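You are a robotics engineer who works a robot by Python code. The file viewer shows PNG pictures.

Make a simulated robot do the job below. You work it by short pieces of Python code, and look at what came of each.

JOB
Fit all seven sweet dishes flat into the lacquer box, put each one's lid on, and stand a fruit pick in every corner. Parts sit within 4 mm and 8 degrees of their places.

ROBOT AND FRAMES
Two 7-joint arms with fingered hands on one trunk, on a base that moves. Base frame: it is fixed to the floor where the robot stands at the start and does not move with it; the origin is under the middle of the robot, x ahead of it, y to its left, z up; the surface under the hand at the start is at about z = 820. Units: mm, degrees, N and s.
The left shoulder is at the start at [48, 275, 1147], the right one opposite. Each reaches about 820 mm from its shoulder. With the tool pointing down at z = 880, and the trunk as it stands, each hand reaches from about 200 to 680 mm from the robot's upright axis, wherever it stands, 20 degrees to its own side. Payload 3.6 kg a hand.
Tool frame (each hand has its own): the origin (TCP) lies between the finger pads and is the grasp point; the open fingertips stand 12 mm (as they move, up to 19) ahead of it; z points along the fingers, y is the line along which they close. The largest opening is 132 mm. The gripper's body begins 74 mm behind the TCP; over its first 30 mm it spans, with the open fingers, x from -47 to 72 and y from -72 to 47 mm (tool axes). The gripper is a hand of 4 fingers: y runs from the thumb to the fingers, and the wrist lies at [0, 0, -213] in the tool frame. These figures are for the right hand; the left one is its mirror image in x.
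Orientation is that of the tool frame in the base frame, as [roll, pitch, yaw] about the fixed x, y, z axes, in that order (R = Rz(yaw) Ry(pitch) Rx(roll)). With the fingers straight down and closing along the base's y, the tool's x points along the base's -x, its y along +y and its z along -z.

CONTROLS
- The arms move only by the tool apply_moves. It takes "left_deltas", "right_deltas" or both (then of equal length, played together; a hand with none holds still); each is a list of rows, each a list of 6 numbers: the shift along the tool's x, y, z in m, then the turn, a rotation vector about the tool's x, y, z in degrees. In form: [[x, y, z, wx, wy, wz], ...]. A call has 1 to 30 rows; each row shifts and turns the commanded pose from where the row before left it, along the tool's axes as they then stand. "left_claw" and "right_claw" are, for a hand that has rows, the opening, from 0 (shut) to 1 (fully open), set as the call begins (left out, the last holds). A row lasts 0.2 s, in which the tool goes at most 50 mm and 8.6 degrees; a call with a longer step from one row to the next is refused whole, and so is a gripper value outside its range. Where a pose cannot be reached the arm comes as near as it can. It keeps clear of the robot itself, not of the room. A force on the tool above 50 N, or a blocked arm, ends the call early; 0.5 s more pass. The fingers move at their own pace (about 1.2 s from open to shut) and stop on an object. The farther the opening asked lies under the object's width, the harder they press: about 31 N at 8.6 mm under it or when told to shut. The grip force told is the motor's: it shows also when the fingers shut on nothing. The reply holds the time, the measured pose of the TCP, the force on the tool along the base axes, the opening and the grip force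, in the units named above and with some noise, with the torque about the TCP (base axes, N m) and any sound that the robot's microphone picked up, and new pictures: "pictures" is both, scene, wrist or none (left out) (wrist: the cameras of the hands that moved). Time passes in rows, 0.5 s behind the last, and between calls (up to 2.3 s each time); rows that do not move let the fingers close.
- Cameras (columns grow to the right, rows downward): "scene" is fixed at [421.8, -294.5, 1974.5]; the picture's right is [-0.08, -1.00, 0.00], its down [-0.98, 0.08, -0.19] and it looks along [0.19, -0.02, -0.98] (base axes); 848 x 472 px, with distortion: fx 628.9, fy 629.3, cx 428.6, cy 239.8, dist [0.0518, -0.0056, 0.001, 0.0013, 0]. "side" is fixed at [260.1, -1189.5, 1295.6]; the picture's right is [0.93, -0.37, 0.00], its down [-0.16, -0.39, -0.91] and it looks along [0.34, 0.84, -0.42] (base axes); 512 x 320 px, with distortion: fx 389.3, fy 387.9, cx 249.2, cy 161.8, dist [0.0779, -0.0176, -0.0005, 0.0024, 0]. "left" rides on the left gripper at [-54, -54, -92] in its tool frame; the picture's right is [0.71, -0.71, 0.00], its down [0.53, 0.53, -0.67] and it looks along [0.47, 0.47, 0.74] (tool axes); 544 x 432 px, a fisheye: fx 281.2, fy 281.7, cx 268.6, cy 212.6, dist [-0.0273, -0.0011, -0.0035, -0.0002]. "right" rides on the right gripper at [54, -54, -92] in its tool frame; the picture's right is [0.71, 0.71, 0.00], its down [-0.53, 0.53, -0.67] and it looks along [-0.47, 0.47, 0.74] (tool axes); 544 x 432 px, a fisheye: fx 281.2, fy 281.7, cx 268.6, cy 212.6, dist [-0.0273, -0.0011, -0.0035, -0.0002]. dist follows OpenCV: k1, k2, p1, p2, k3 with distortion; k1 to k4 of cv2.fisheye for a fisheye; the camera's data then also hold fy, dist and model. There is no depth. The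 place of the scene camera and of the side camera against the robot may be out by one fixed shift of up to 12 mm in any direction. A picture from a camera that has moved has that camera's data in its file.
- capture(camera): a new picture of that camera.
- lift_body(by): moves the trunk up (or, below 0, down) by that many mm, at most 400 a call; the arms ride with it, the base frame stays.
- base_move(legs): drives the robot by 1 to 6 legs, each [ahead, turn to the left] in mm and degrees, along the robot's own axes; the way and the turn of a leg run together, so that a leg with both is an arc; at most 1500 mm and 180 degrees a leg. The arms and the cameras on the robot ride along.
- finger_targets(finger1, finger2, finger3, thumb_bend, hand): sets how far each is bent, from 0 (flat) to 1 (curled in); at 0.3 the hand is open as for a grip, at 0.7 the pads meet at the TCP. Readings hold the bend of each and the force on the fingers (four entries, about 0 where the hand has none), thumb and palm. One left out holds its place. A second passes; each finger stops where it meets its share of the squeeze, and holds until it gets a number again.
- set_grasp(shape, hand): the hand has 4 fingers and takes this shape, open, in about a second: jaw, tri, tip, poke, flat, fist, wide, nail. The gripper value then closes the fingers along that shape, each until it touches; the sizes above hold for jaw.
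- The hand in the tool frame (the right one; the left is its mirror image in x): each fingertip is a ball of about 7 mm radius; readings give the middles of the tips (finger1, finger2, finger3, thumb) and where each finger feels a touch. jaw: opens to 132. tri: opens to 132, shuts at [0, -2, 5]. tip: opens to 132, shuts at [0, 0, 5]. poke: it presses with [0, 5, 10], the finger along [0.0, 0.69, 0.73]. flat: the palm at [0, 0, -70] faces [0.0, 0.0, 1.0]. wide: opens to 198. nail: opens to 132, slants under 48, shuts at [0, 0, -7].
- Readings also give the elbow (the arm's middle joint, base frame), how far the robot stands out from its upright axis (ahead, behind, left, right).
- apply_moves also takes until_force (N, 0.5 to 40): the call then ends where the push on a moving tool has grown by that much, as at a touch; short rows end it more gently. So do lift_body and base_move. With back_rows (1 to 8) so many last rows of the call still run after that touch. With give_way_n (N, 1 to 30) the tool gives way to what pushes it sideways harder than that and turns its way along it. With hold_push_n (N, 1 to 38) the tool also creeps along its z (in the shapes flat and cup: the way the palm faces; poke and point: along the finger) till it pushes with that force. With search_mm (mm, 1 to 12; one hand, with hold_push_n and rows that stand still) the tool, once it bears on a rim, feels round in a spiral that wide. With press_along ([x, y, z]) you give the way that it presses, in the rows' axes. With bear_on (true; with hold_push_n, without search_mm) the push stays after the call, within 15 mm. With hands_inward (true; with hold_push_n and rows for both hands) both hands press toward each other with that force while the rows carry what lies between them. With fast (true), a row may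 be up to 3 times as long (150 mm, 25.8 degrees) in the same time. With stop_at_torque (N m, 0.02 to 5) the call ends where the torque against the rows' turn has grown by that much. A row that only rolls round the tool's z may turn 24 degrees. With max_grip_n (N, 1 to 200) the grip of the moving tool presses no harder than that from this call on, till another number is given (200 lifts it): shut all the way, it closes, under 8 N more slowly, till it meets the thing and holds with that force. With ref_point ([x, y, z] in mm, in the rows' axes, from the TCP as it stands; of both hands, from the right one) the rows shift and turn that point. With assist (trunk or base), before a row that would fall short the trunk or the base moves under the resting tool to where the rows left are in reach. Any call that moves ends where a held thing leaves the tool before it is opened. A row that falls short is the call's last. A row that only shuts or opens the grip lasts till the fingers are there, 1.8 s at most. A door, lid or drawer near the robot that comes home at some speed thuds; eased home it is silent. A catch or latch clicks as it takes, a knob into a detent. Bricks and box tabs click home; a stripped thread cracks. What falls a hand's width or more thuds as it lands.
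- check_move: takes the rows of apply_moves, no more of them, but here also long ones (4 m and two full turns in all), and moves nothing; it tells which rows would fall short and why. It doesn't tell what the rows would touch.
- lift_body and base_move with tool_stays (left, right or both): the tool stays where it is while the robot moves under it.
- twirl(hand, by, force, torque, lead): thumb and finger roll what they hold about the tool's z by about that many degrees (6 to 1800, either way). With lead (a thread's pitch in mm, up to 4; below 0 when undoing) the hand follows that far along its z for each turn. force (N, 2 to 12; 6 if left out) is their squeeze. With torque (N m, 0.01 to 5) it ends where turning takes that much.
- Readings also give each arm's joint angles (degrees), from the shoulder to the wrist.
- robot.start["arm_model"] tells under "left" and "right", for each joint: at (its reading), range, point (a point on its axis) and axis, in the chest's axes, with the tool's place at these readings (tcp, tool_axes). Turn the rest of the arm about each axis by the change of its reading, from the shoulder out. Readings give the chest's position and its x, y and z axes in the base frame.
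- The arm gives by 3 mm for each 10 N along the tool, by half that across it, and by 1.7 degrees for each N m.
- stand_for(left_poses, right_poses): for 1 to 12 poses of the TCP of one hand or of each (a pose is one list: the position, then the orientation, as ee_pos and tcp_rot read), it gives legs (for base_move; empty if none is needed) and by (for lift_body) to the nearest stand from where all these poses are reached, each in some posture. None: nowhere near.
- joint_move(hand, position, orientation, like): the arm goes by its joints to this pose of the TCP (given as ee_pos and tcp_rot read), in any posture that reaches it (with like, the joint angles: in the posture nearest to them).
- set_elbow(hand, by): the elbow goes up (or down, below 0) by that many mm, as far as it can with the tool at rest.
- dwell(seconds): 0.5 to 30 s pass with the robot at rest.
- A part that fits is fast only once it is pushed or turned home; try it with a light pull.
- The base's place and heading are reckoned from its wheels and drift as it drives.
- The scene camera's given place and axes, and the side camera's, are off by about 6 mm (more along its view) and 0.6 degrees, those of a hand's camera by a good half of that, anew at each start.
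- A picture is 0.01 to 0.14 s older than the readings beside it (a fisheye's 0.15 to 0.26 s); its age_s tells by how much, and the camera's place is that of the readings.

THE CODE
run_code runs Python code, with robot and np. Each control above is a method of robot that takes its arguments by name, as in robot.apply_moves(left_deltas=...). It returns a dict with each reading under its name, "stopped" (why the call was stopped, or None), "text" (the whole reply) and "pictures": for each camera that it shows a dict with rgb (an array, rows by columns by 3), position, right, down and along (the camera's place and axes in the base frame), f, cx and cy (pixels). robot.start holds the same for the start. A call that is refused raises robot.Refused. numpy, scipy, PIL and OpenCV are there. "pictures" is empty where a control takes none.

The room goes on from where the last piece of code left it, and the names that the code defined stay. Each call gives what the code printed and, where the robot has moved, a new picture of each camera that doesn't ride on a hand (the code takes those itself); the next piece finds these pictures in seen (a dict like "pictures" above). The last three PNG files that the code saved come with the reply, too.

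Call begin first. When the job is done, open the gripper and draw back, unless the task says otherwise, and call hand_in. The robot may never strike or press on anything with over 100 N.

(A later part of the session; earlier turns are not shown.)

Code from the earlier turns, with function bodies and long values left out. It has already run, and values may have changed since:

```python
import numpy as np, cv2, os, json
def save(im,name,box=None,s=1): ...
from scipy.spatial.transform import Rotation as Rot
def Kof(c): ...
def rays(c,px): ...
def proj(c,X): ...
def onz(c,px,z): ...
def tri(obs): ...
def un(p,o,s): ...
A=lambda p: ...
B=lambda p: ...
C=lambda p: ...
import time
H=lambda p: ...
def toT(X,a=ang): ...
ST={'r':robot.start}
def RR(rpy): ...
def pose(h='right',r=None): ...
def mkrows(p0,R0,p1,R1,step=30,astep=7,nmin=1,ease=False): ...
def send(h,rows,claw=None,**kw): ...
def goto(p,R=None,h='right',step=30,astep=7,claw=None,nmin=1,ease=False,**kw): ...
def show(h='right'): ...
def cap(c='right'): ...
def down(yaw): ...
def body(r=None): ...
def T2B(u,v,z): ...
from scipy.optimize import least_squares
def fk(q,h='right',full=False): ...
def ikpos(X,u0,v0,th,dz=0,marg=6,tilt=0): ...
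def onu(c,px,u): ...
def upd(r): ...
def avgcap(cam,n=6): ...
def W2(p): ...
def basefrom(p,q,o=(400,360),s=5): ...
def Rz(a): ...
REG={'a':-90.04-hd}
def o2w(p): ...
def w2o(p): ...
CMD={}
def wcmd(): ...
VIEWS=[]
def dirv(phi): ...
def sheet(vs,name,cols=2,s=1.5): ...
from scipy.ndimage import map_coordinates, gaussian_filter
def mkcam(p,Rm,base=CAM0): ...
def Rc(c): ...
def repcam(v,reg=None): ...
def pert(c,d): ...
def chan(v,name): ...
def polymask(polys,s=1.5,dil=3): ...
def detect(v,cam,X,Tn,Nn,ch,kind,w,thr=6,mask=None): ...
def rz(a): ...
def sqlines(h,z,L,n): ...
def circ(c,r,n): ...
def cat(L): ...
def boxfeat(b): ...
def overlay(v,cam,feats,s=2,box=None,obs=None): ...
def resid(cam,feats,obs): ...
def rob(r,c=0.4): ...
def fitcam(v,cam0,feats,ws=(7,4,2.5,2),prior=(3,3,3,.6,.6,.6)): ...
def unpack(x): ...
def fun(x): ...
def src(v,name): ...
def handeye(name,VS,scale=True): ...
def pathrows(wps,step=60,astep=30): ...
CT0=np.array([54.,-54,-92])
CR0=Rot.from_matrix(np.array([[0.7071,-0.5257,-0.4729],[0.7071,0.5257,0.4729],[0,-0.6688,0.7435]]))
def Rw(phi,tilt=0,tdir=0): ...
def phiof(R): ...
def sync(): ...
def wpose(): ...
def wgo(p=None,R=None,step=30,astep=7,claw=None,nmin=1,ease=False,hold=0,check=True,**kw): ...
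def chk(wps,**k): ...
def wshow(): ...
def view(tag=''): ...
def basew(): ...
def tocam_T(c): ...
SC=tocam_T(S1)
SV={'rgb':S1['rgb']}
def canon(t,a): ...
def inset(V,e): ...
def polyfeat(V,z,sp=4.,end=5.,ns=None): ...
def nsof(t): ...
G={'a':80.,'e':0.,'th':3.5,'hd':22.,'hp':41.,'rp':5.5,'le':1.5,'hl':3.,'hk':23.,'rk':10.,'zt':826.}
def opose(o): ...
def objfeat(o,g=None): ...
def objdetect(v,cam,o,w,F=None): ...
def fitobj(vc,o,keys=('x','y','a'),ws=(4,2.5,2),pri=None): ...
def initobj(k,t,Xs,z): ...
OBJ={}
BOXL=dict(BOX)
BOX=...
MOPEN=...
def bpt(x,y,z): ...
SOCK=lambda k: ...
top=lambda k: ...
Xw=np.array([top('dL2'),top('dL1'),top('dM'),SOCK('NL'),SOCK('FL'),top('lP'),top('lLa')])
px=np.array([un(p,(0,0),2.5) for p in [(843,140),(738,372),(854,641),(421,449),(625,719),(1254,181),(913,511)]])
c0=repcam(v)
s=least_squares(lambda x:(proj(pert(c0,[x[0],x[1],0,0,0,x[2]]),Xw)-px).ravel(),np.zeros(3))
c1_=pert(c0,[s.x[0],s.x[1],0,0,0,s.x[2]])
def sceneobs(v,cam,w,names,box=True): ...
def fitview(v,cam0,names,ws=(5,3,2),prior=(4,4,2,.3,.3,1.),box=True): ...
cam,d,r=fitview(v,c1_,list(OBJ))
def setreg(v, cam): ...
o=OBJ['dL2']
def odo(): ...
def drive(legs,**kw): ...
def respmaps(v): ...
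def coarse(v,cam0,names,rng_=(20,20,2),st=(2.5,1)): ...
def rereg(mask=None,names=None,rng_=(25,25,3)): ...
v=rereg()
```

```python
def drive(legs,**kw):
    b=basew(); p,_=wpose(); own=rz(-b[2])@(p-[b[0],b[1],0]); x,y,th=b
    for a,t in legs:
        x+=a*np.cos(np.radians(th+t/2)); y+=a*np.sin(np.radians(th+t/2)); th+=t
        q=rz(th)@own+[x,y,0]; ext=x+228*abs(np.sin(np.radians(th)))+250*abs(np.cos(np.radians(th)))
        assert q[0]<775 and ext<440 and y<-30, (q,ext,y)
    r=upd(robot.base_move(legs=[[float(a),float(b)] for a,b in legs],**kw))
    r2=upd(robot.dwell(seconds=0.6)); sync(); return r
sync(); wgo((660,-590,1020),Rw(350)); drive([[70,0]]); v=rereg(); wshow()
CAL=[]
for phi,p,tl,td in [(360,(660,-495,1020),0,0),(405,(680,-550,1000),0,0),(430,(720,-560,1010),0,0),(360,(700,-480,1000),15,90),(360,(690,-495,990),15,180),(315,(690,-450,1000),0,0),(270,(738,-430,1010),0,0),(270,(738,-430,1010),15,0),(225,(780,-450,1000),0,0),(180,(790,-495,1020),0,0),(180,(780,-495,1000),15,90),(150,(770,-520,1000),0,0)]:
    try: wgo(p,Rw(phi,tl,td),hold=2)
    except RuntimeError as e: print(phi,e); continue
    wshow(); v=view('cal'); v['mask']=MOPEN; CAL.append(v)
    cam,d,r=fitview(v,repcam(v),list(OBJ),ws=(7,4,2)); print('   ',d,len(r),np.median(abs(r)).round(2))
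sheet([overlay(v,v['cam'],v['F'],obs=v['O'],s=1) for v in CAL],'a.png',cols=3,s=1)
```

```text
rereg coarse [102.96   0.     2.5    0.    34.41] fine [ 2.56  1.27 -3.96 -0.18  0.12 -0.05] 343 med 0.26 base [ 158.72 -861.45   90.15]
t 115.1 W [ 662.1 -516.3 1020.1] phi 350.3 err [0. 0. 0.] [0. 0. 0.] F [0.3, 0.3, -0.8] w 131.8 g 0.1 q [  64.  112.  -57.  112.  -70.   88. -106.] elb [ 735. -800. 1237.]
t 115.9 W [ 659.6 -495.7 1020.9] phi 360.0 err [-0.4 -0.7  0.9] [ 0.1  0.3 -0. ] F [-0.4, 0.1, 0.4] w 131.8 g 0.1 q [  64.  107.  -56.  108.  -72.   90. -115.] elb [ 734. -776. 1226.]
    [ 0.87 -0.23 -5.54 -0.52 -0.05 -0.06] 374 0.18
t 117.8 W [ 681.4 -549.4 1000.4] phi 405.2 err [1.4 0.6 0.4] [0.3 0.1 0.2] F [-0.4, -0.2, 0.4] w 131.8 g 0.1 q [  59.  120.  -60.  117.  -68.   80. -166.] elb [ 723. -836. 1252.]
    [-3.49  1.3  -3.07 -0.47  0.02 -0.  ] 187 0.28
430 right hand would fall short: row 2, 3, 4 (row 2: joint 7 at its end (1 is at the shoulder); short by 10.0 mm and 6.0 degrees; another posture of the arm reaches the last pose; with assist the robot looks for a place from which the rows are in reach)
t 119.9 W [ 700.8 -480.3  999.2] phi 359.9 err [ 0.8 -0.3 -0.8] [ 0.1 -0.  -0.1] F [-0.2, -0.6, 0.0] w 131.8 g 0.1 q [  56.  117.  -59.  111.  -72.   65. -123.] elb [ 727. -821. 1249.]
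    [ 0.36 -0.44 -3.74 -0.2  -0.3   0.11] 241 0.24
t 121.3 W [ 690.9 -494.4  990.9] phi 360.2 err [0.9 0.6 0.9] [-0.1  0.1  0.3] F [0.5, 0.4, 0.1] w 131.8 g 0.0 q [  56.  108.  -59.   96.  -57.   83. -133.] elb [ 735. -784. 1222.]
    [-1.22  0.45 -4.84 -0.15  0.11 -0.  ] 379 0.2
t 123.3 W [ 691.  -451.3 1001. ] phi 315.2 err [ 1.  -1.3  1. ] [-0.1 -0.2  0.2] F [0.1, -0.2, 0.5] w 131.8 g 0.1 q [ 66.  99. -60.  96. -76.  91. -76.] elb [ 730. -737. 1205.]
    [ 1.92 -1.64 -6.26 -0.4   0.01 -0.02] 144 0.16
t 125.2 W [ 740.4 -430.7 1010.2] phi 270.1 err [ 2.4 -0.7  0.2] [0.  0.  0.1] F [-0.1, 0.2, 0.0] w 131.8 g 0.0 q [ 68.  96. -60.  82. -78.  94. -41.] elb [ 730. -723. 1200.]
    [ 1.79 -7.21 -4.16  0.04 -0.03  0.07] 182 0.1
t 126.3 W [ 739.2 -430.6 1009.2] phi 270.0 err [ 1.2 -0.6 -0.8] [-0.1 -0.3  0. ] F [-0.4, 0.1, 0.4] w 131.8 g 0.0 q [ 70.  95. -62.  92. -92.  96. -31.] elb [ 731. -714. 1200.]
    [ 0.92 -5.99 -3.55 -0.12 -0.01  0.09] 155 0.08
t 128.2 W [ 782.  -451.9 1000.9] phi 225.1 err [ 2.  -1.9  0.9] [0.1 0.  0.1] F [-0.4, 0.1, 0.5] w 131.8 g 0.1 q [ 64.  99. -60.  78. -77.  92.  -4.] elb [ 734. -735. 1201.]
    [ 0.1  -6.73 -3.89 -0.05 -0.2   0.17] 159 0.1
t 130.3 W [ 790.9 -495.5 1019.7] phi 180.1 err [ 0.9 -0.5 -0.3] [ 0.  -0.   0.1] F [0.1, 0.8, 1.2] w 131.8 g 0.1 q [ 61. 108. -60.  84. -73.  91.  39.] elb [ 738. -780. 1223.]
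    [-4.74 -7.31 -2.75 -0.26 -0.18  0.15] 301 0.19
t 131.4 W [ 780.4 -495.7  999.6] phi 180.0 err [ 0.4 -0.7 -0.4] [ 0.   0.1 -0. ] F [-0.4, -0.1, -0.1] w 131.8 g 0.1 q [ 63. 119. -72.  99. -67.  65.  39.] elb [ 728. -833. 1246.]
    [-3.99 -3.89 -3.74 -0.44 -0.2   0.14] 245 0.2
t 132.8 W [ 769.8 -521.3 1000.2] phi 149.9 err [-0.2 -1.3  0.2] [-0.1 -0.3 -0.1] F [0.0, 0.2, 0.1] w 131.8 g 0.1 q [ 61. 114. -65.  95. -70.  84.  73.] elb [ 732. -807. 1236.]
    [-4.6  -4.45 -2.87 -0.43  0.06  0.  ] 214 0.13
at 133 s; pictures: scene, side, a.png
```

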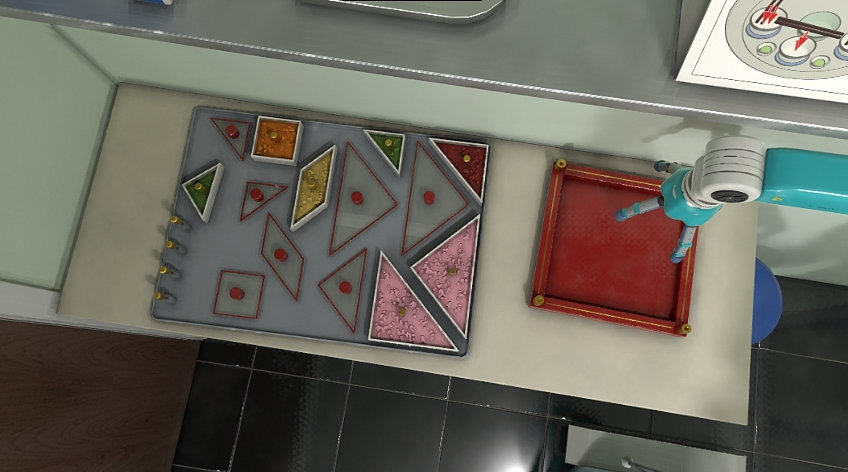

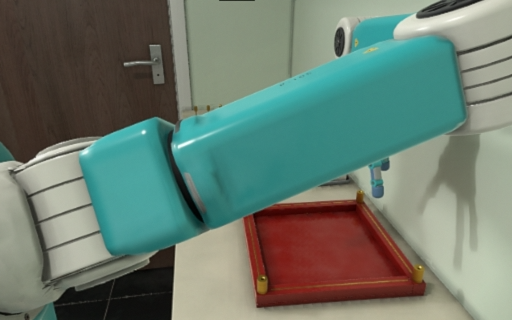

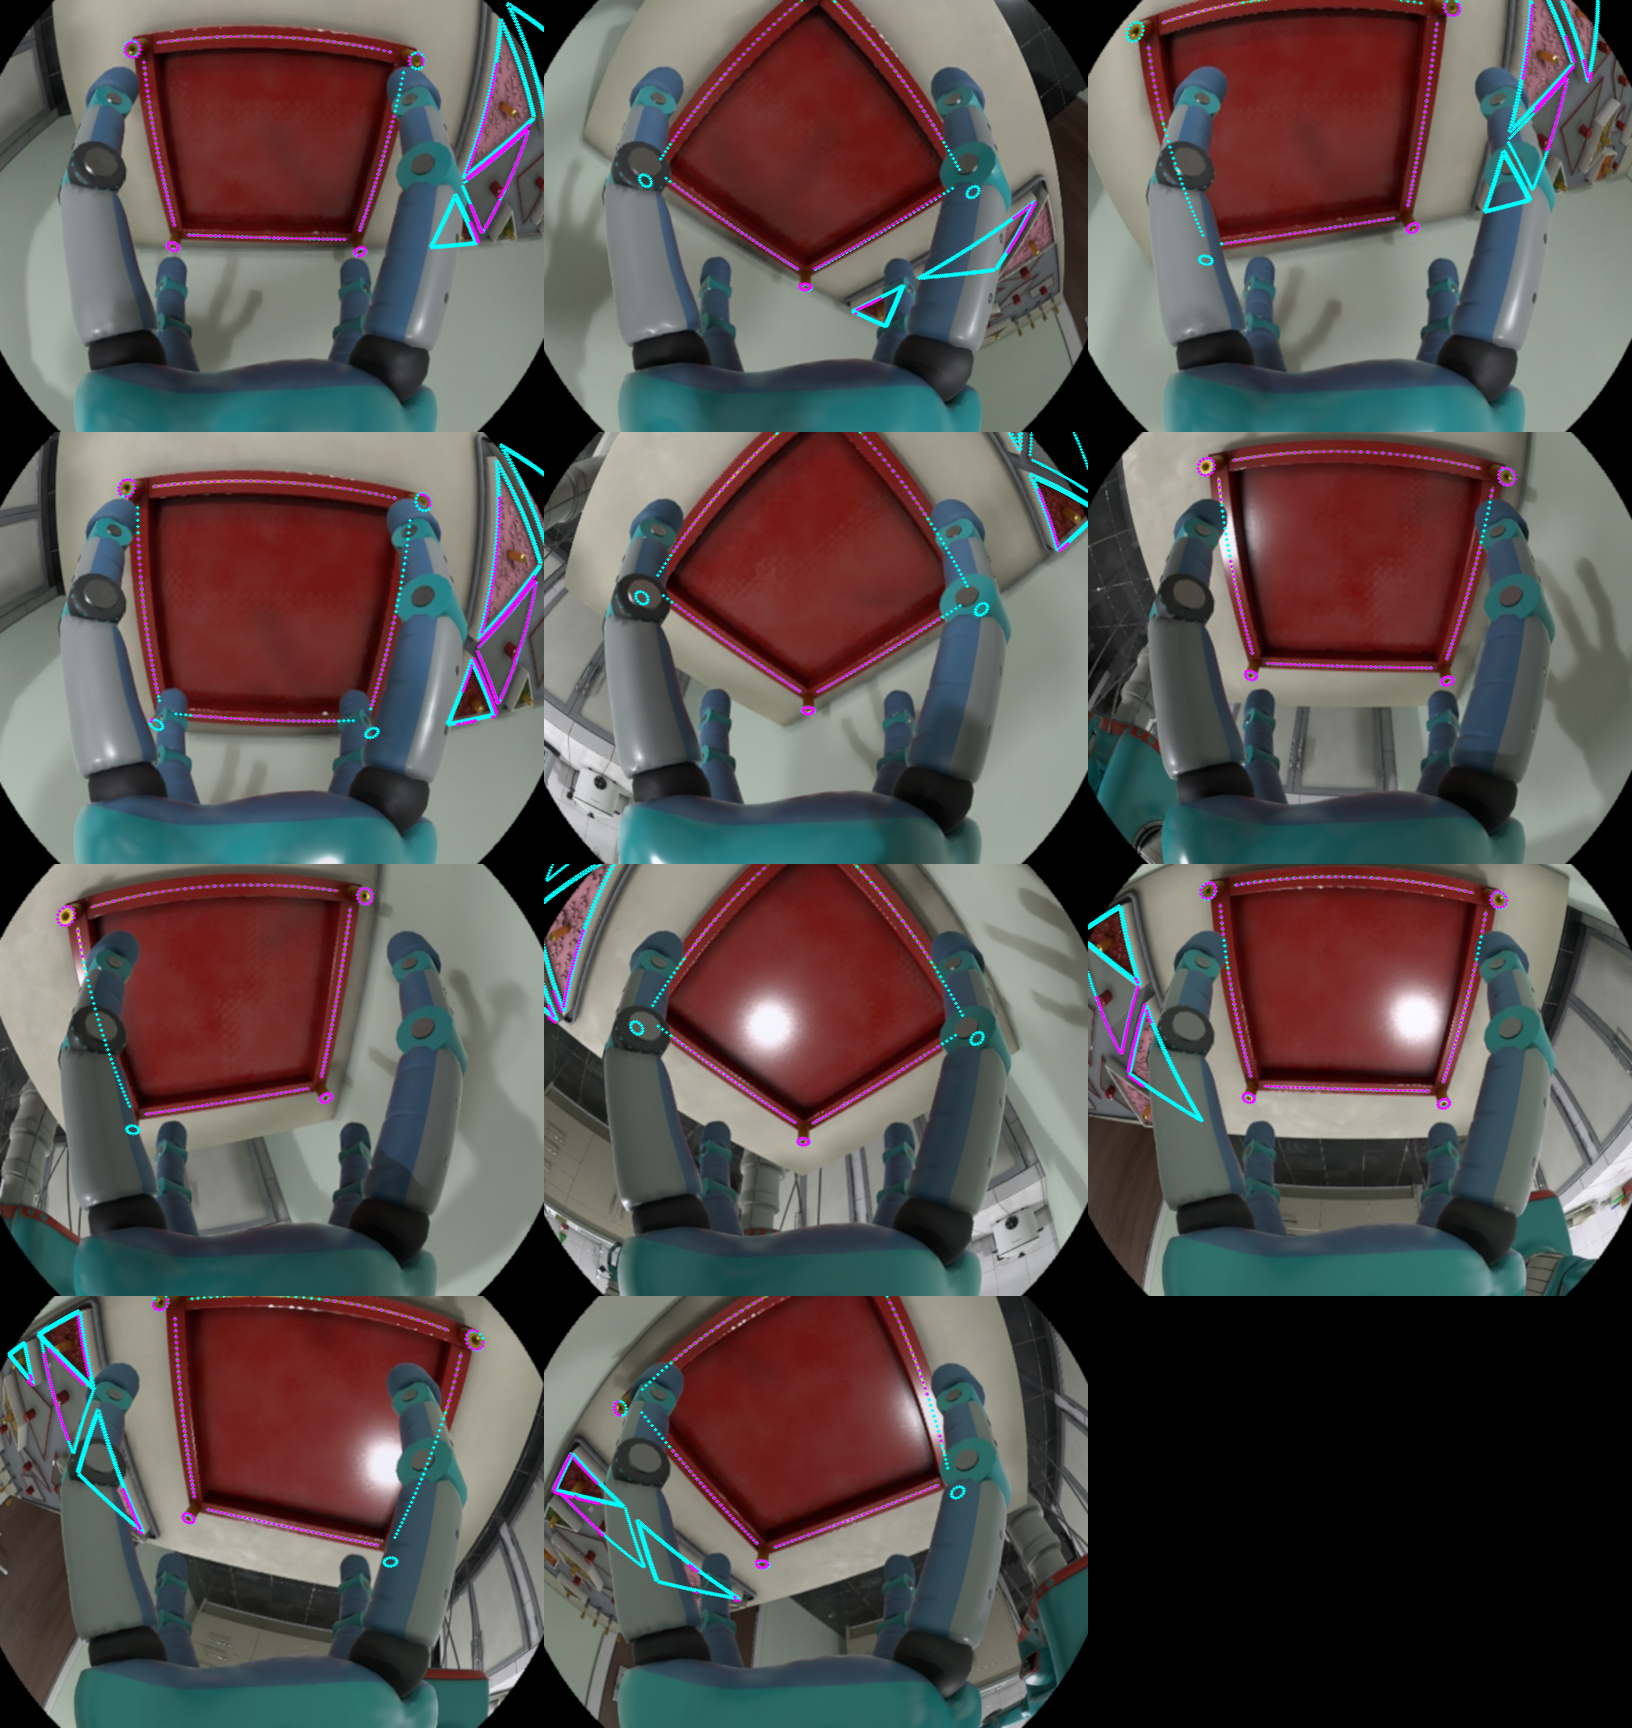

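```python
def calviews(lst):
    for phi,p in lst:
        try: wgo(p,Rw(phi),hold=2)
        except RuntimeError as e: print(phi,p,str(e)[:150]); continue
        v=view('cal'); v['mask']=MOPEN; CAL.append(v)
        c,b=coarse(v,repcam(v),list(OBJ),(10,10,0)); cam,d,r=fitview(v,c,list(OBJ)); print(v['i'],phi,p,b[1:3],d,len(r),np.median(abs(r)).round(2),np.round(ST['r']['right_joint angles']))
wgo((720,-480,1010),Rw(270)); wgo((650,-480,1010),Rw(350))
drive([[310,0]]); v=rereg()
calviews([(360,(540,-170,990)),(360,(640,-170,980)),(360,(740,-130,970)),(400,(660,-150,1000)),(310,(640,-60,1000)),(270,(620,-40,1000)),(270,(760,-100,990)),(200,(760,-130,990)),(180,(660,-120,990))])
wgo((660,-150,1010),Rw(270)); wgo((640,-150,1010),Rw(350))
drive([[300,0]]); v=rereg()
calviews([(360,(520,130,990)),(360,(640,150,980)),(360,(750,200,970)),(400,(560,220,1000)),(400,(700,170,1000)),(310,(620,260,1010)),(270,(600,260,1010)),(270,(760,200,1000)),(200,(760,150,990)),(180,(690,230,1000))])
sheet([overlay(v,v['cam'],v['F'],obs=v['O'],s=1) for v in CAL[11:20]],'a.png',cols=3,s=1)
sheet([v['rgb'] for v in CAL[20:]],'b.png',cols=3,s=1)
```

```text
rereg coarse [221.54   0.    -2.5    0.    82.46] fine [ 3.82  3.27 -5.08 -0.36  0.31 -0.11] 783 med 0.39 base [ 159.78 -541.14   89.94]
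31 360 (540, -170, 990) [-5.  -2.5] [ 3.97  0.21 -8.2   0.35 -0.11  0.12] 682 0.42 [ 68.  93. -56. 122. -77.  90. -88.]
32 360 (640, -170, 980) [-5. -5.] [ 3.02  4.08 -6.51 -0.14 -0.02  0.13] 684 0.33 [  61.  103.  -56.  111.  -76.   85. -110.]
33 360 (740, -130, 970) [-5.  -2.5] [ 6.23 -2.62 -5.32  0.12  0.54  0.3 ] 578 0.29 [  63.   99.  -63.   88.  -77.   86. -130.]
34 400 (660, -150, 1000) [-5. -5.] [ 2.26  2.27 -4.14 -0.16  0.34 -0.05] 670 0.33 [  65.  101.  -58.  104.  -75.   90. -154.]
35 310 (640, -60, 1000) [ 0.  -2.5] [ 1.91 -0.08 -7.42 -0.44 -0.02  0.05] 595 0.41 [ 74.  83. -61.  85. -82.  96. -65.]
36 270 (620, -40, 1000) [ 2.5 -2.5] [-1.42 -5.43 -6.9   0.42 -0.25  0.17] 615 0.35 [ 76.  78. -62.  81. -83.  97. -24.]
37 270 (760, -100, 990) [ 2.5 -5. ] [-3.01 -5.14 -5.74  0.41 -0.51  0.35] 529 0.38 [ 67.  92. -61.  75. -80.  93. -45.]
38 200 (760, -130, 990) [  5. -10.] [-7.74 -2.38 -7.85  0.47 -0.3  -0.11] 709 0.38 [ 64.  98. -63.  82. -77.  89.  26.]
39 180 (660, -120, 990) [  0. -10.] [ 0.19  1.08 -4.06 -0.27  0.18  0.16] 488 0.34 [ 67.  95. -61.  98. -78.  90.  65.]
rereg coarse [197.01   2.5   -2.5    0.    68.84] fine [ 1.96 -3.18 -6.7   0.06 -0.02  0.17] 727 med 0.33 base [ 164.92 -240.47   90.01]
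41 360 (520, 130, 990) [-2.5  2.5] [ 1.47  1.46 -6.07 -0.36 -0.12 -0.06] 645 0.27 [ 71.  89. -56. 123. -77.  92. -84.]
42 360 (640, 150, 980) [-2.5  5. ] [ 1.92 -2.93 -6.25  0.17  0.26 -0.15] 643 0.26 [  62.   99.  -56.  107.  -78.   88. -109.]
43 360 (750, 200, 970) [-2.5  2.5] [ 4.57 -1.69 -6.52  0.1   0.56 -0.25] 503 0.33 [  63.   92.  -59.   78.  -81.   90. -132.]
44 400 (560, 220, 1000) [-5.   2.5] [ 1.48 -0.23 -5.05 -0.17  0.15 -0.14] 418 0.27 [  73.   79.  -57.   98.  -83.   97. -139.]
45 400 (700, 170, 1000) [-5.  0.] [ 4.72 -0.71 -4.77  0.16  0.64  0.06] 458 0.29 [  62.   97.  -55.   93.  -78.   92. -162.]
46 310 (620, 260, 1010) [0.  2.5] [ 1.28 -3.97 -5.16  0.05  0.03 -0.05] 550 0.25 [ 77.  77. -60.  80. -84.  99. -64.]
47 270 (600, 260, 1010) [2.5 2.5] [-2.64 -5.39 -6.33  0.04 -0.27  0.05] 545 0.32 [ 77.  76. -60.  83. -84.  99. -20.]
48 270 (760, 200, 1000) [ 0.  -2.5] [ 1.06 -1.59 -7.53 -0.2   0.16 -0.19] 738 0.38 [ 67.  92. -59.  74. -81.  95. -45.]
49 200 (760, 150, 990) [-2.5 -5. ] [-0.77 -2.3  -6.22  0.03  0.08 -0.23] 753 0.32 [ 61. 102. -61.  87. -76.  87.  27.]
50 180 (690, 230, 1000) [-2.5 -2.5] [-3.21 -3.7  -3.99  0.26 -0.59 -0.06] 531 0.26 [ 71.  85. -60.  79. -83.  96.  57.]
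at 186 s; pictures: scene, side, a.png, b.png
```

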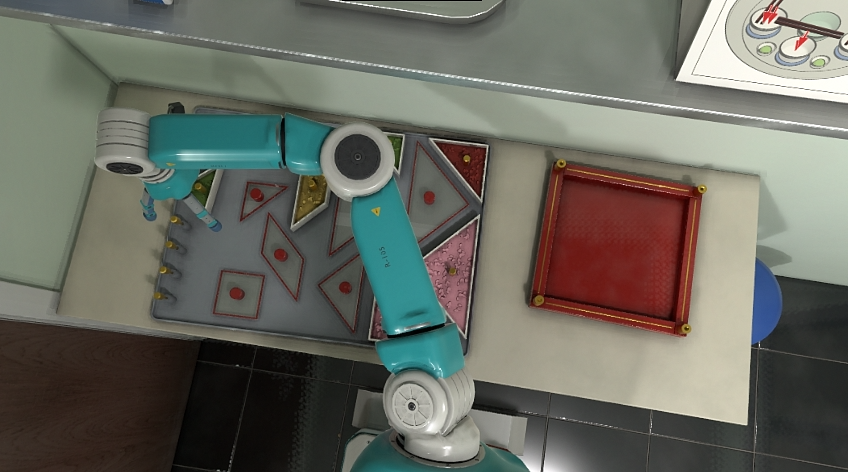

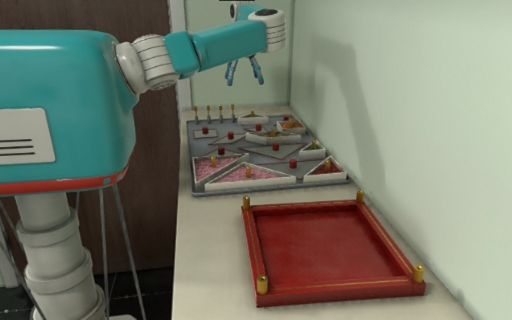

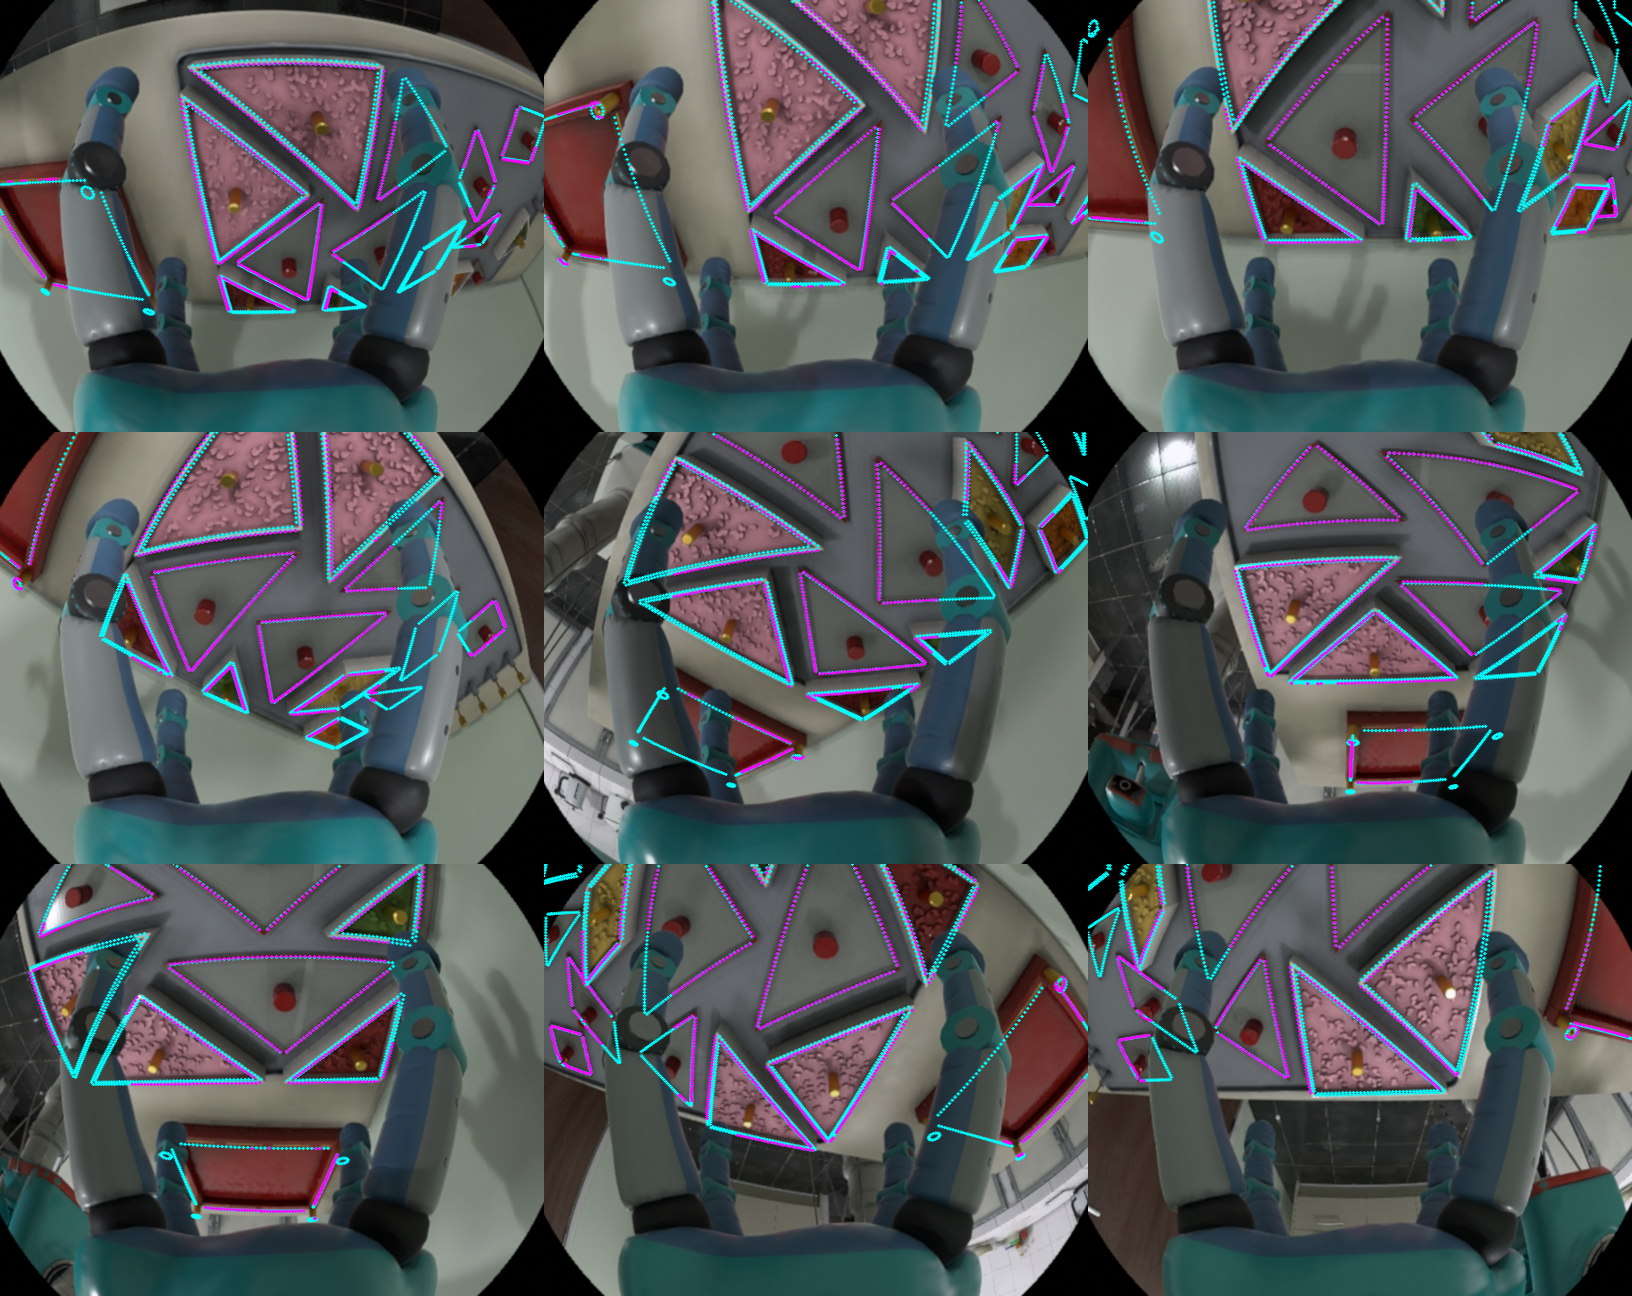

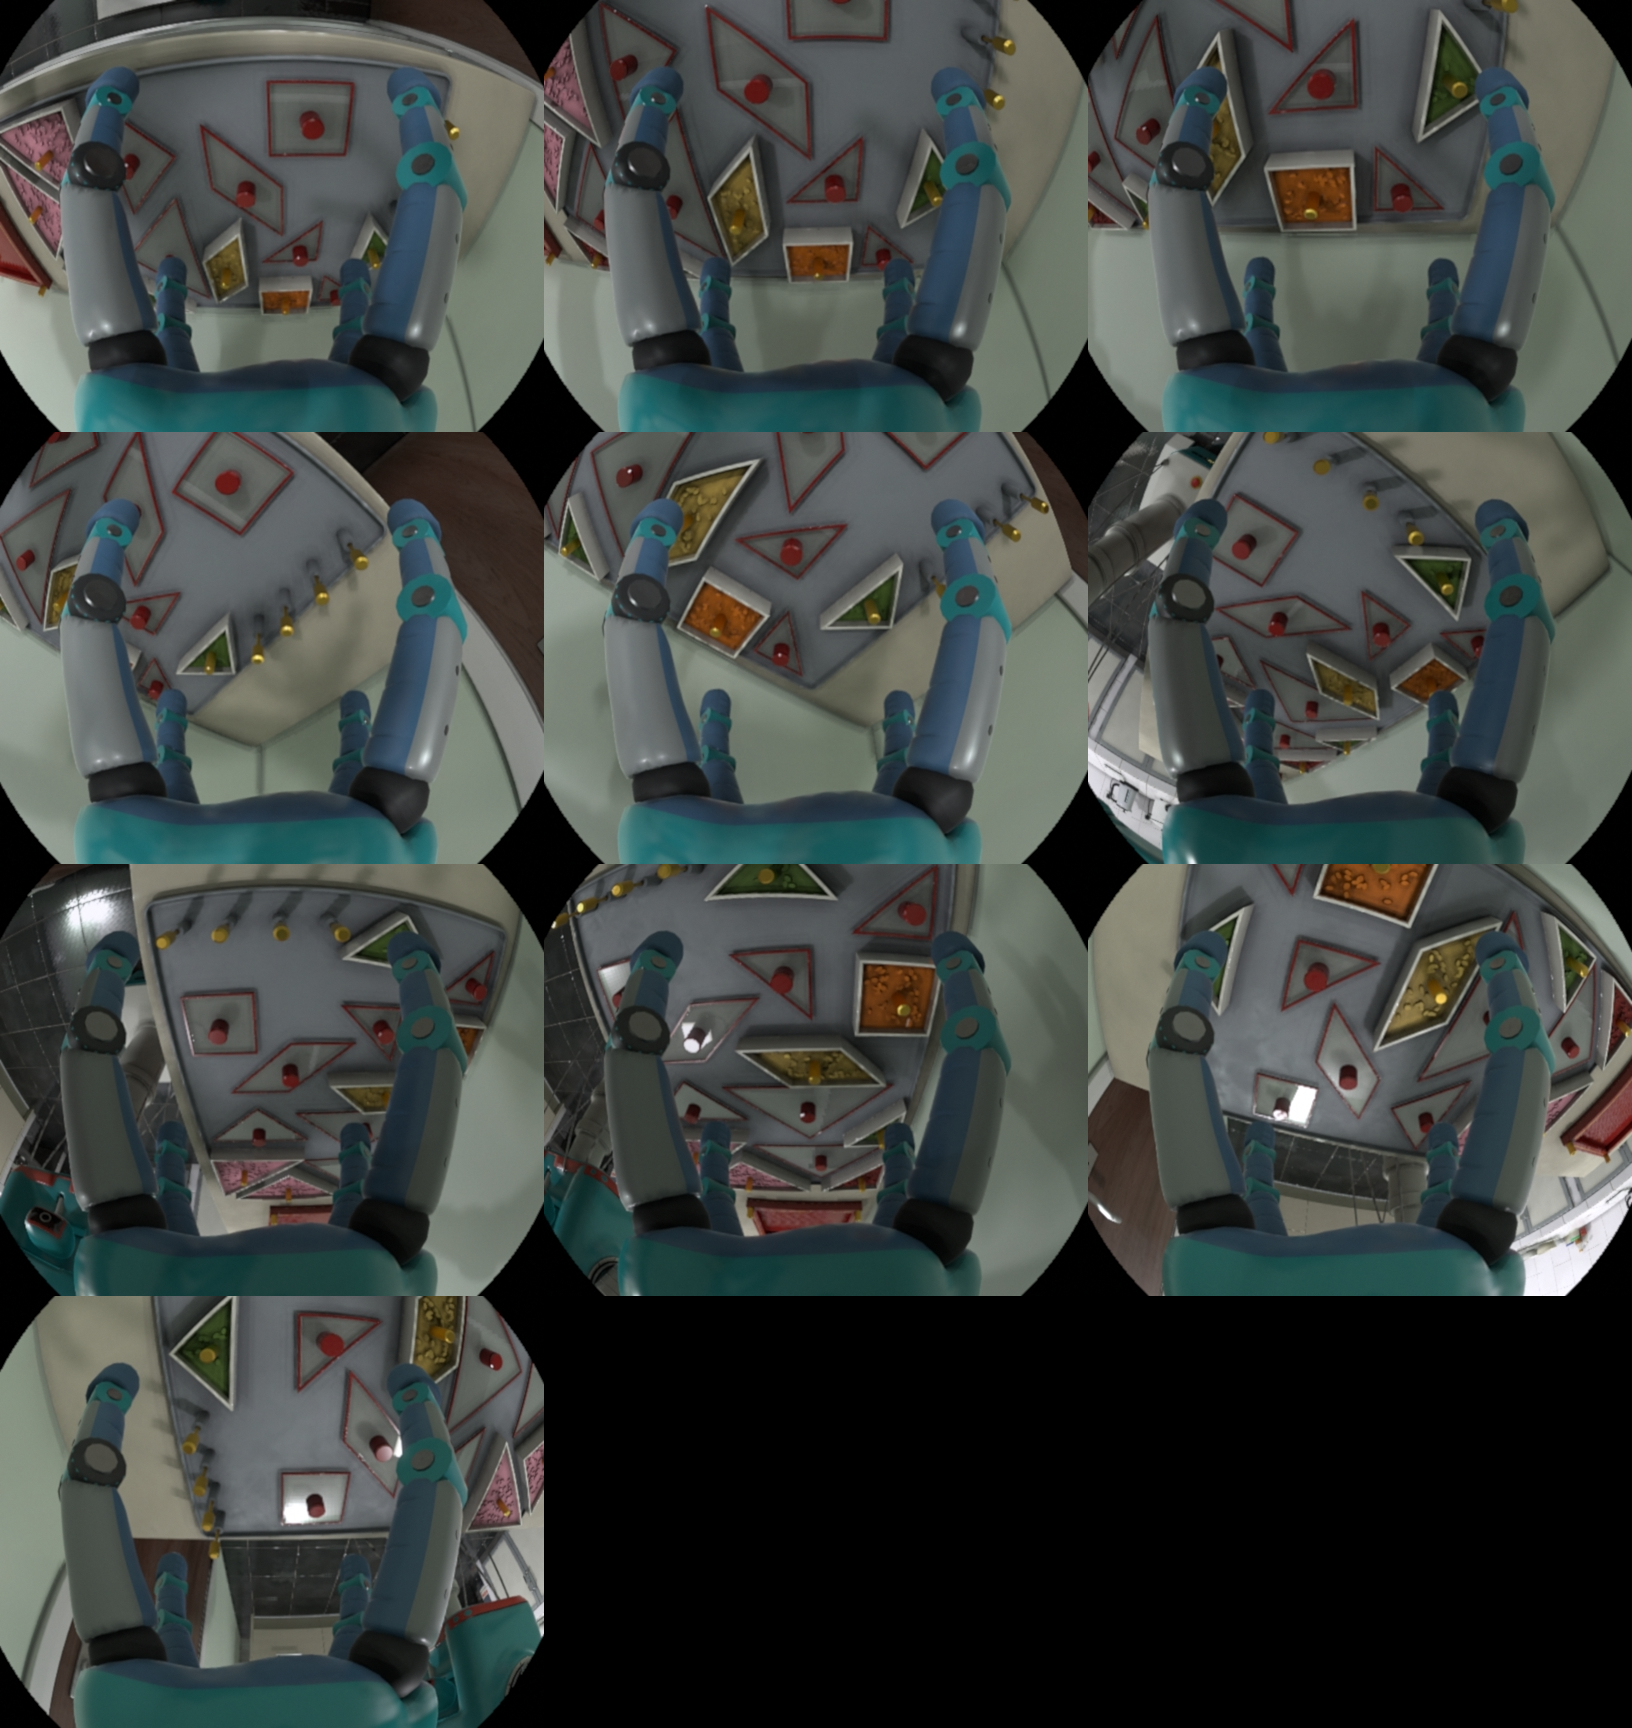

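```python
def toolmeas(v):
    p1,R1=src(v,'rep'); p2,R2=v['ee']; R=Rot.concatenate([R1,R2]).mean()
    p1=v['c']['position']-R.apply(CT0)
    return (p1+p2)/2,R
HE=np.zeros(6)
def hecam(p,R,he=None):
    he=HE if he is None else he
    return mkcam(p+R.apply(CT0+he[:3]),(R*Rot.from_rotvec(he[3:],degrees=True)*CR0).as_matrix())
def camtool(cam,he=None):
    he=HE if he is None else he
    R=Rot.from_matrix(Rc(cam))*CR0.inv()*Rot.from_rotvec(he[3:],degrees=True).inv(); return cam['position']-R.apply(CT0+he[:3]),R
names=list(OBJ); stands=sorted({v['reg']['id'] for v in CAL}); gk=['a','e','th','hd','le','hl']; bk=['zr','g','zs','s']
SV['cam']=SC; ALLV=CAL+[SV]
for v in CAL:
    p,R=toolmeas(v); Q=Rz(v['reg']['a']); v['tm']=(Q.apply(p)+v['reg']['t'],Q*R)
cen={s:np.mean([v['tm'][0] for v in CAL if v['reg']['id']==s],0)*[1,1,0] for s in stands}
SR=np.zeros((len(stands),3))
def allfeat(b,objs,g): return boxfeat(b)+sum([objfeat(objs[k],g) for k in names],[])
def BA(w,nfev=12):
    global BOX,HE,SR,G
    OB=[]
    for v in ALLV:
        cam=v['cam']; O=[detect(v,cam,*f,w,thr=4) for f in boxfeat(BOX)]+sum([objdetect(v,cam,OBJ[k],w) for k in names],[])
        X=np.vstack([f[0] for f in allfeat(BOX,OBJ,G)]); ok=np.concatenate([o[2] for o in O])
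        if v is not SV:
            d=X-cam['position']; ok&=(np.hypot(d[:,0],d[:,1])<1.15*-d[:,2])
        idx=np.where(ok)[0][::2]; OB.append((idx,np.vstack([o[0] for o in O])[idx],np.vstack([o[1] for o in O])[idx]))
    nv=len(ALLV)
    def unp(x):
        i=0; cs=[pert(v['cam'],x[6*j:6*j+6]) for j,v in enumerate(ALLV)]; i=6*nv
        he=HE+x[i:i+6]; i+=6; sr=SR+x[i:i+3*len(stands)].reshape(-1,3); i+=3*len(stands)
        g=dict(G); b=dict(BOX); objs={}
        for k in gk: g[k]+=x[i]; i+=1
        for k in bk: b[k]+=x[i]; i+=1
        for k in names:
            o=dict(OBJ[k]); o['x']+=x[i];o['y']+=x[i+1];o['a']+=x[i+2]; i+=3; objs[k]=o
        return cs,he,sr,g,b,objs
    def poseres(cs,he,sr):
        out=[]
        for v,c in zip(CAL,cs):
            p,R=camtool(c,he); s=sr[stands.index(v['reg']['id'])]; ce=cen[v['reg']['id']]
            pm=rz(s[2])@(v['tm'][0]-ce)+ce+[s[0],s[1],0]; Rm=Rz(s[2])*v['tm'][1]
            out.append(np.r_[p-pm,(R*Rm.inv()).as_rotvec(degrees=True)])
        return np.array(out)
    def fun(x):
        cs,he,sr,g,b,objs=unp(x); X=np.vstack([f[0] for f in allfeat(b,objs,g)])
        r=[rob(((proj(c,X[o[0]])-o[1])*o[2]).sum(1),0.35)/0.5 for c,o in zip(cs,OB)]
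        return np.concatenate(r+[(poseres(cs,he,sr)/[.6,.6,.6,.1,.1,.1]).ravel(),he/[3,3,3,.4,.4,.4]])
    n=6*nv+6+3*len(stands)+len(gk)+len(bk)+3*len(names); x=np.zeros(n)
    for it in range(nfev):
        f0=fun(x); J=np.stack([(fun(x+1e-4*e)-f0)/1e-4 for e in np.eye(n)],1); dx=np.linalg.solve(J.T@J+1e-3*np.eye(n),-J.T@f0)
        st=min([1,1.5,2.2,0.5],key=lambda a:(fun(x+a*dx)**2).sum()); x=x+st*dx
    cs,HE,SR,G,BOX,objs=unp(x); OBJ.update(objs)
    for v,c in zip(ALLV,cs): v['cam']=c
    pr=poseres(cs,HE,SR); X=np.vstack([f[0] for f in allfeat(BOX,OBJ,G)])
    print('HE',HE,'SR',SR.tolist(),'pose rms',pr.std(0),'med px',np.median(np.abs(np.concatenate([((proj(c,X[o[0]])-o[1])*o[2]).sum(1) for c,o in zip(cs,OB)]))))
    print({k:round(float(G[k]),2) for k in gk},{k:round(float(BOX[k]),2) for k in bk})
    return np.sqrt(np.diag(np.linalg.inv(J.T@J)))[6*nv:6*nv+6]
t0=time.time(); print(BA(3,3)); print(time.time()-t0)
```

```text
HE [ 0.73  2.35  2.34  0.05  0.09 -0.55] SR [[-1.3875301874249577, -4.440746478221905, -0.48108154922587537], [-2.474924935369519, -5.942481664346273, -0.35354987877407335], [-3.464259206067124, -2.4072449548911514, -0.5476541472784442]] pose rms [0.46 0.45 0.48 0.06 0.06 0.06] med px 0.07148504105041012
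{'a': 82.0, 'e': 0.38, 'th': 3.38, 'hd': 26.97, 'le': 2.16, 'hl': 6.24} {'zr': 847.58, 'g': 127.04, 'zs': 870.65, 's': 127.04}
[0.26 0.26 1.25 0.03 0.03 0.1 ]
27.015321731567383
at 186 s; pictures: none, as the robot has not moved
```

```python
print(BA(2,4))
for k,o in OBJ.items(): print(k,{a:round(float(b),2) for a,b in o.items() if a in 'xyaz'})
print('scene cam',SV['cam']['position'],SC['position'])
# profile across the box rim, rectified at rim height, from every box view
def rect(v,z,x0,x1,y0,y1,res=0.25,fr=None,cam=None):
    xs=np.arange(x0,x1,res);ys=np.arange(y1,y0,-res); X,Y=np.meshgrid(xs,ys); Pn=np.c_[X.ravel(),Y.ravel(),np.full(X.size,z)]
    if fr is not None: Pn=Pn@rz(fr[2]).T+[fr[0],fr[1],0]
    p=proj(cam or v['cam'],Pn).astype(np.float32); return cv2.remap(v['rgb'],p[:,0].reshape(X.shape),p[:,1].reshape(X.shape),cv2.INTER_CUBIC)
import matplotlib; matplotlib.use('Agg'); import matplotlib.pyplot as plt
```

```text
HE [ 0.71  2.36  2.33  0.05  0.09 -0.55] SR [[-1.379742586153185, -4.443391766000777, -0.4833041566379618], [-2.4525425797284286, -5.99234794981192, -0.35356812889969486], [-3.427398040447968, -2.5300065984436166, -0.5580063691975627]] pose rms [0.46 0.44 0.48 0.06 0.06 0.06] med px 0.07052023770462874
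{'a': 81.97, 'e': 0.37, 'th': 3.4, 'hd': 26.96, 'le': 2.16, 'hl': 6.27} {'zr': 847.74, 'g': 126.98, 'zs': 870.77, 's': 127.0}
[0.26 0.26 1.25 0.03 0.03 0.1 ]
dM {'x': 851.88, 'y': -200.72, 'a': 316.66, 'z': 826.0}
dL1 {'x': 641.46, 'y': -205.49, 'a': 91.67, 'z': 826.0}
dL2 {'x': 556.18, 'y': -128.99, 'a': 136.68, 'z': 826.0}
dS1 {'x': 859.99, 'y': -53.33, 'a': 316.7, 'z': 826.0}
dP {'x': 761.37, 'y': 71.89, 'a': 1.69, 'z': 826.0}
dQ {'x': 841.61, 'y': 157.99, 'a': 1.68, 'z': 826.0}
dS2 {'x': 724.25, 'y': 272.7, 'a': 86.18, 'z': 826.0}
lLa {'x': 774.71, 'y': -143.1, 'a': 271.66, 'z': 826.0}
lLb {'x': 753.67, 'y': -11.14, 'a': 271.68, 'z': 826.0}
lM {'x': 585.76, 'y': -19.66, 'a': 91.7, 'z': 826.0}
lP {'x': 626.55, 'y': 107.12, 'a': 46.67, 'z': 826.0}
lQ {'x': 545.75, 'y': 170.53, 'a': 1.68, 'z': 826.0}
lSa {'x': 730.81, 'y': 173.31, 'a': 46.69, 'z': 826.0}
lSb {'x': 845.38, 'y': 244.48, 'a': 316.62, 'z': 826.0}
scene cam [ 470.6  -189.5  1973.87] [ 478.75 -188.27 1974.5 ]
Traceback (most recent call last):
  File "code34", line 10, in <module>
    import matplotlib; matplotlib.use('Agg'); import matplotlib.pyplot as plt
    ^^^^^^^^^^^^^^^^^
ModuleNotFoundError: No module named 'matplotlib'
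at 186 s; pictures: none, as the robot has not moved
```

```python
def rimprof(v,b,k):
    im=rect(v,b['zr'],108,142,-80,80,0.25,fr=(b['x'],b['y'],b['a']+90*k)).astype(float); return np.median(im,0)
xs=np.arange(108,142,0.25)
rows=[]
for i in (4,7,9,11):
    v=VIEWS[i]
    for k in range(4):
        pr=rimprof(v,BOXL,k); side=(rz(BOXL['a']+90*k).T@(v['cam']['position']-[BOXL['x'],BOXL['y'],0]))[0]
        g=np.abs(np.gradient(gaussian_filter(pr[:,0],1.5))); m=(xs>112)&(xs<122); j=np.argmax(g*m)
        g2=np.abs(np.gradient(gaussian_filter(pr[:,1],1.5))); j2=np.argmax(g2*(xs>131))
        print(i,k,'camx %.0f'%side,'inner %.2f (%.1f)'%(xs[j]*1.004,g[j]),'outer %.2f'%(xs[j2]*1.004))
        rows.append(np.repeat(pr[None],20,0)); rows.append(np.zeros((2,len(xs),3)))
save(np.clip(np.vstack(rows)*1.5,0,255).astype(np.uint8),'a.png',s=3)
def crop(v,X,r=30,s=6,marks=None):
    p=proj(v['cam'],X)[0].round().astype(int); x0,y0=max(0,min(p[0]-r,544-2*r)),max(0,min(p[1]-r,432-2*r))
    return overlay(v,v['cam'],marks or [],s=s,box=(x0,y0,x0+2*r,y0+2*r))
G['hp']=46; G['hk']=27
ims=[]
for i,k in [(31,'dL2'),(32,'dL1'),(33,'dM'),(36,'dL2'),(33,'lLa'),(37,'lLa'),(42,'lP'),(41,'lQ')]:
    v=VIEWS[i]; o=OBJ[k]; ims.append(crop(v,top(k)-[0,0,10],marks=[circ(top(k),5.5 if k[0]=='d' else 9.5,16)]))
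sheet(ims,'b.png',cols=4,s=1)
save(VIEWS[44]['rgb'],'c.png',(230,80,390,250),7)
```

```text
4 0 camx -142 inner 115.71 (2.1) outer 136.04
4 1 camx -4 inner 116.21 (2.4) outer 137.05
4 2 camx 142 inner 116.21 (8.2) outer 137.05
4 3 camx 4 inner 116.46 (5.2) outer 137.05
7 0 camx 19 inner 116.21 (2.3) outer 136.79
7 1 camx -150 inner 114.96 (2.0) outer 136.54
7 2 camx -19 inner 116.21 (4.4) outer 136.04
7 3 camx 150 inner 116.72 (4.5) outer 137.80
9 0 camx 141 inner 116.72 (5.8) outer 137.80
9 1 camx 5 inner 115.96 (3.3) outer 137.30
9 2 camx -141 inner 115.96 (4.9) outer 136.79
9 3 camx -5 inner 116.72 (6.8) outer 137.30
11 0 camx 6 inner 116.21 (3.3) outer 136.79
11 1 camx 152 inner 116.46 (3.7) outer 137.80
11 2 camx -6 inner 116.46 (5.9) outer 136.29
11 3 camx -152 inner 116.21 (4.0) outer 136.54
at 186 s; pictures: a.png, b.png, c.png
```

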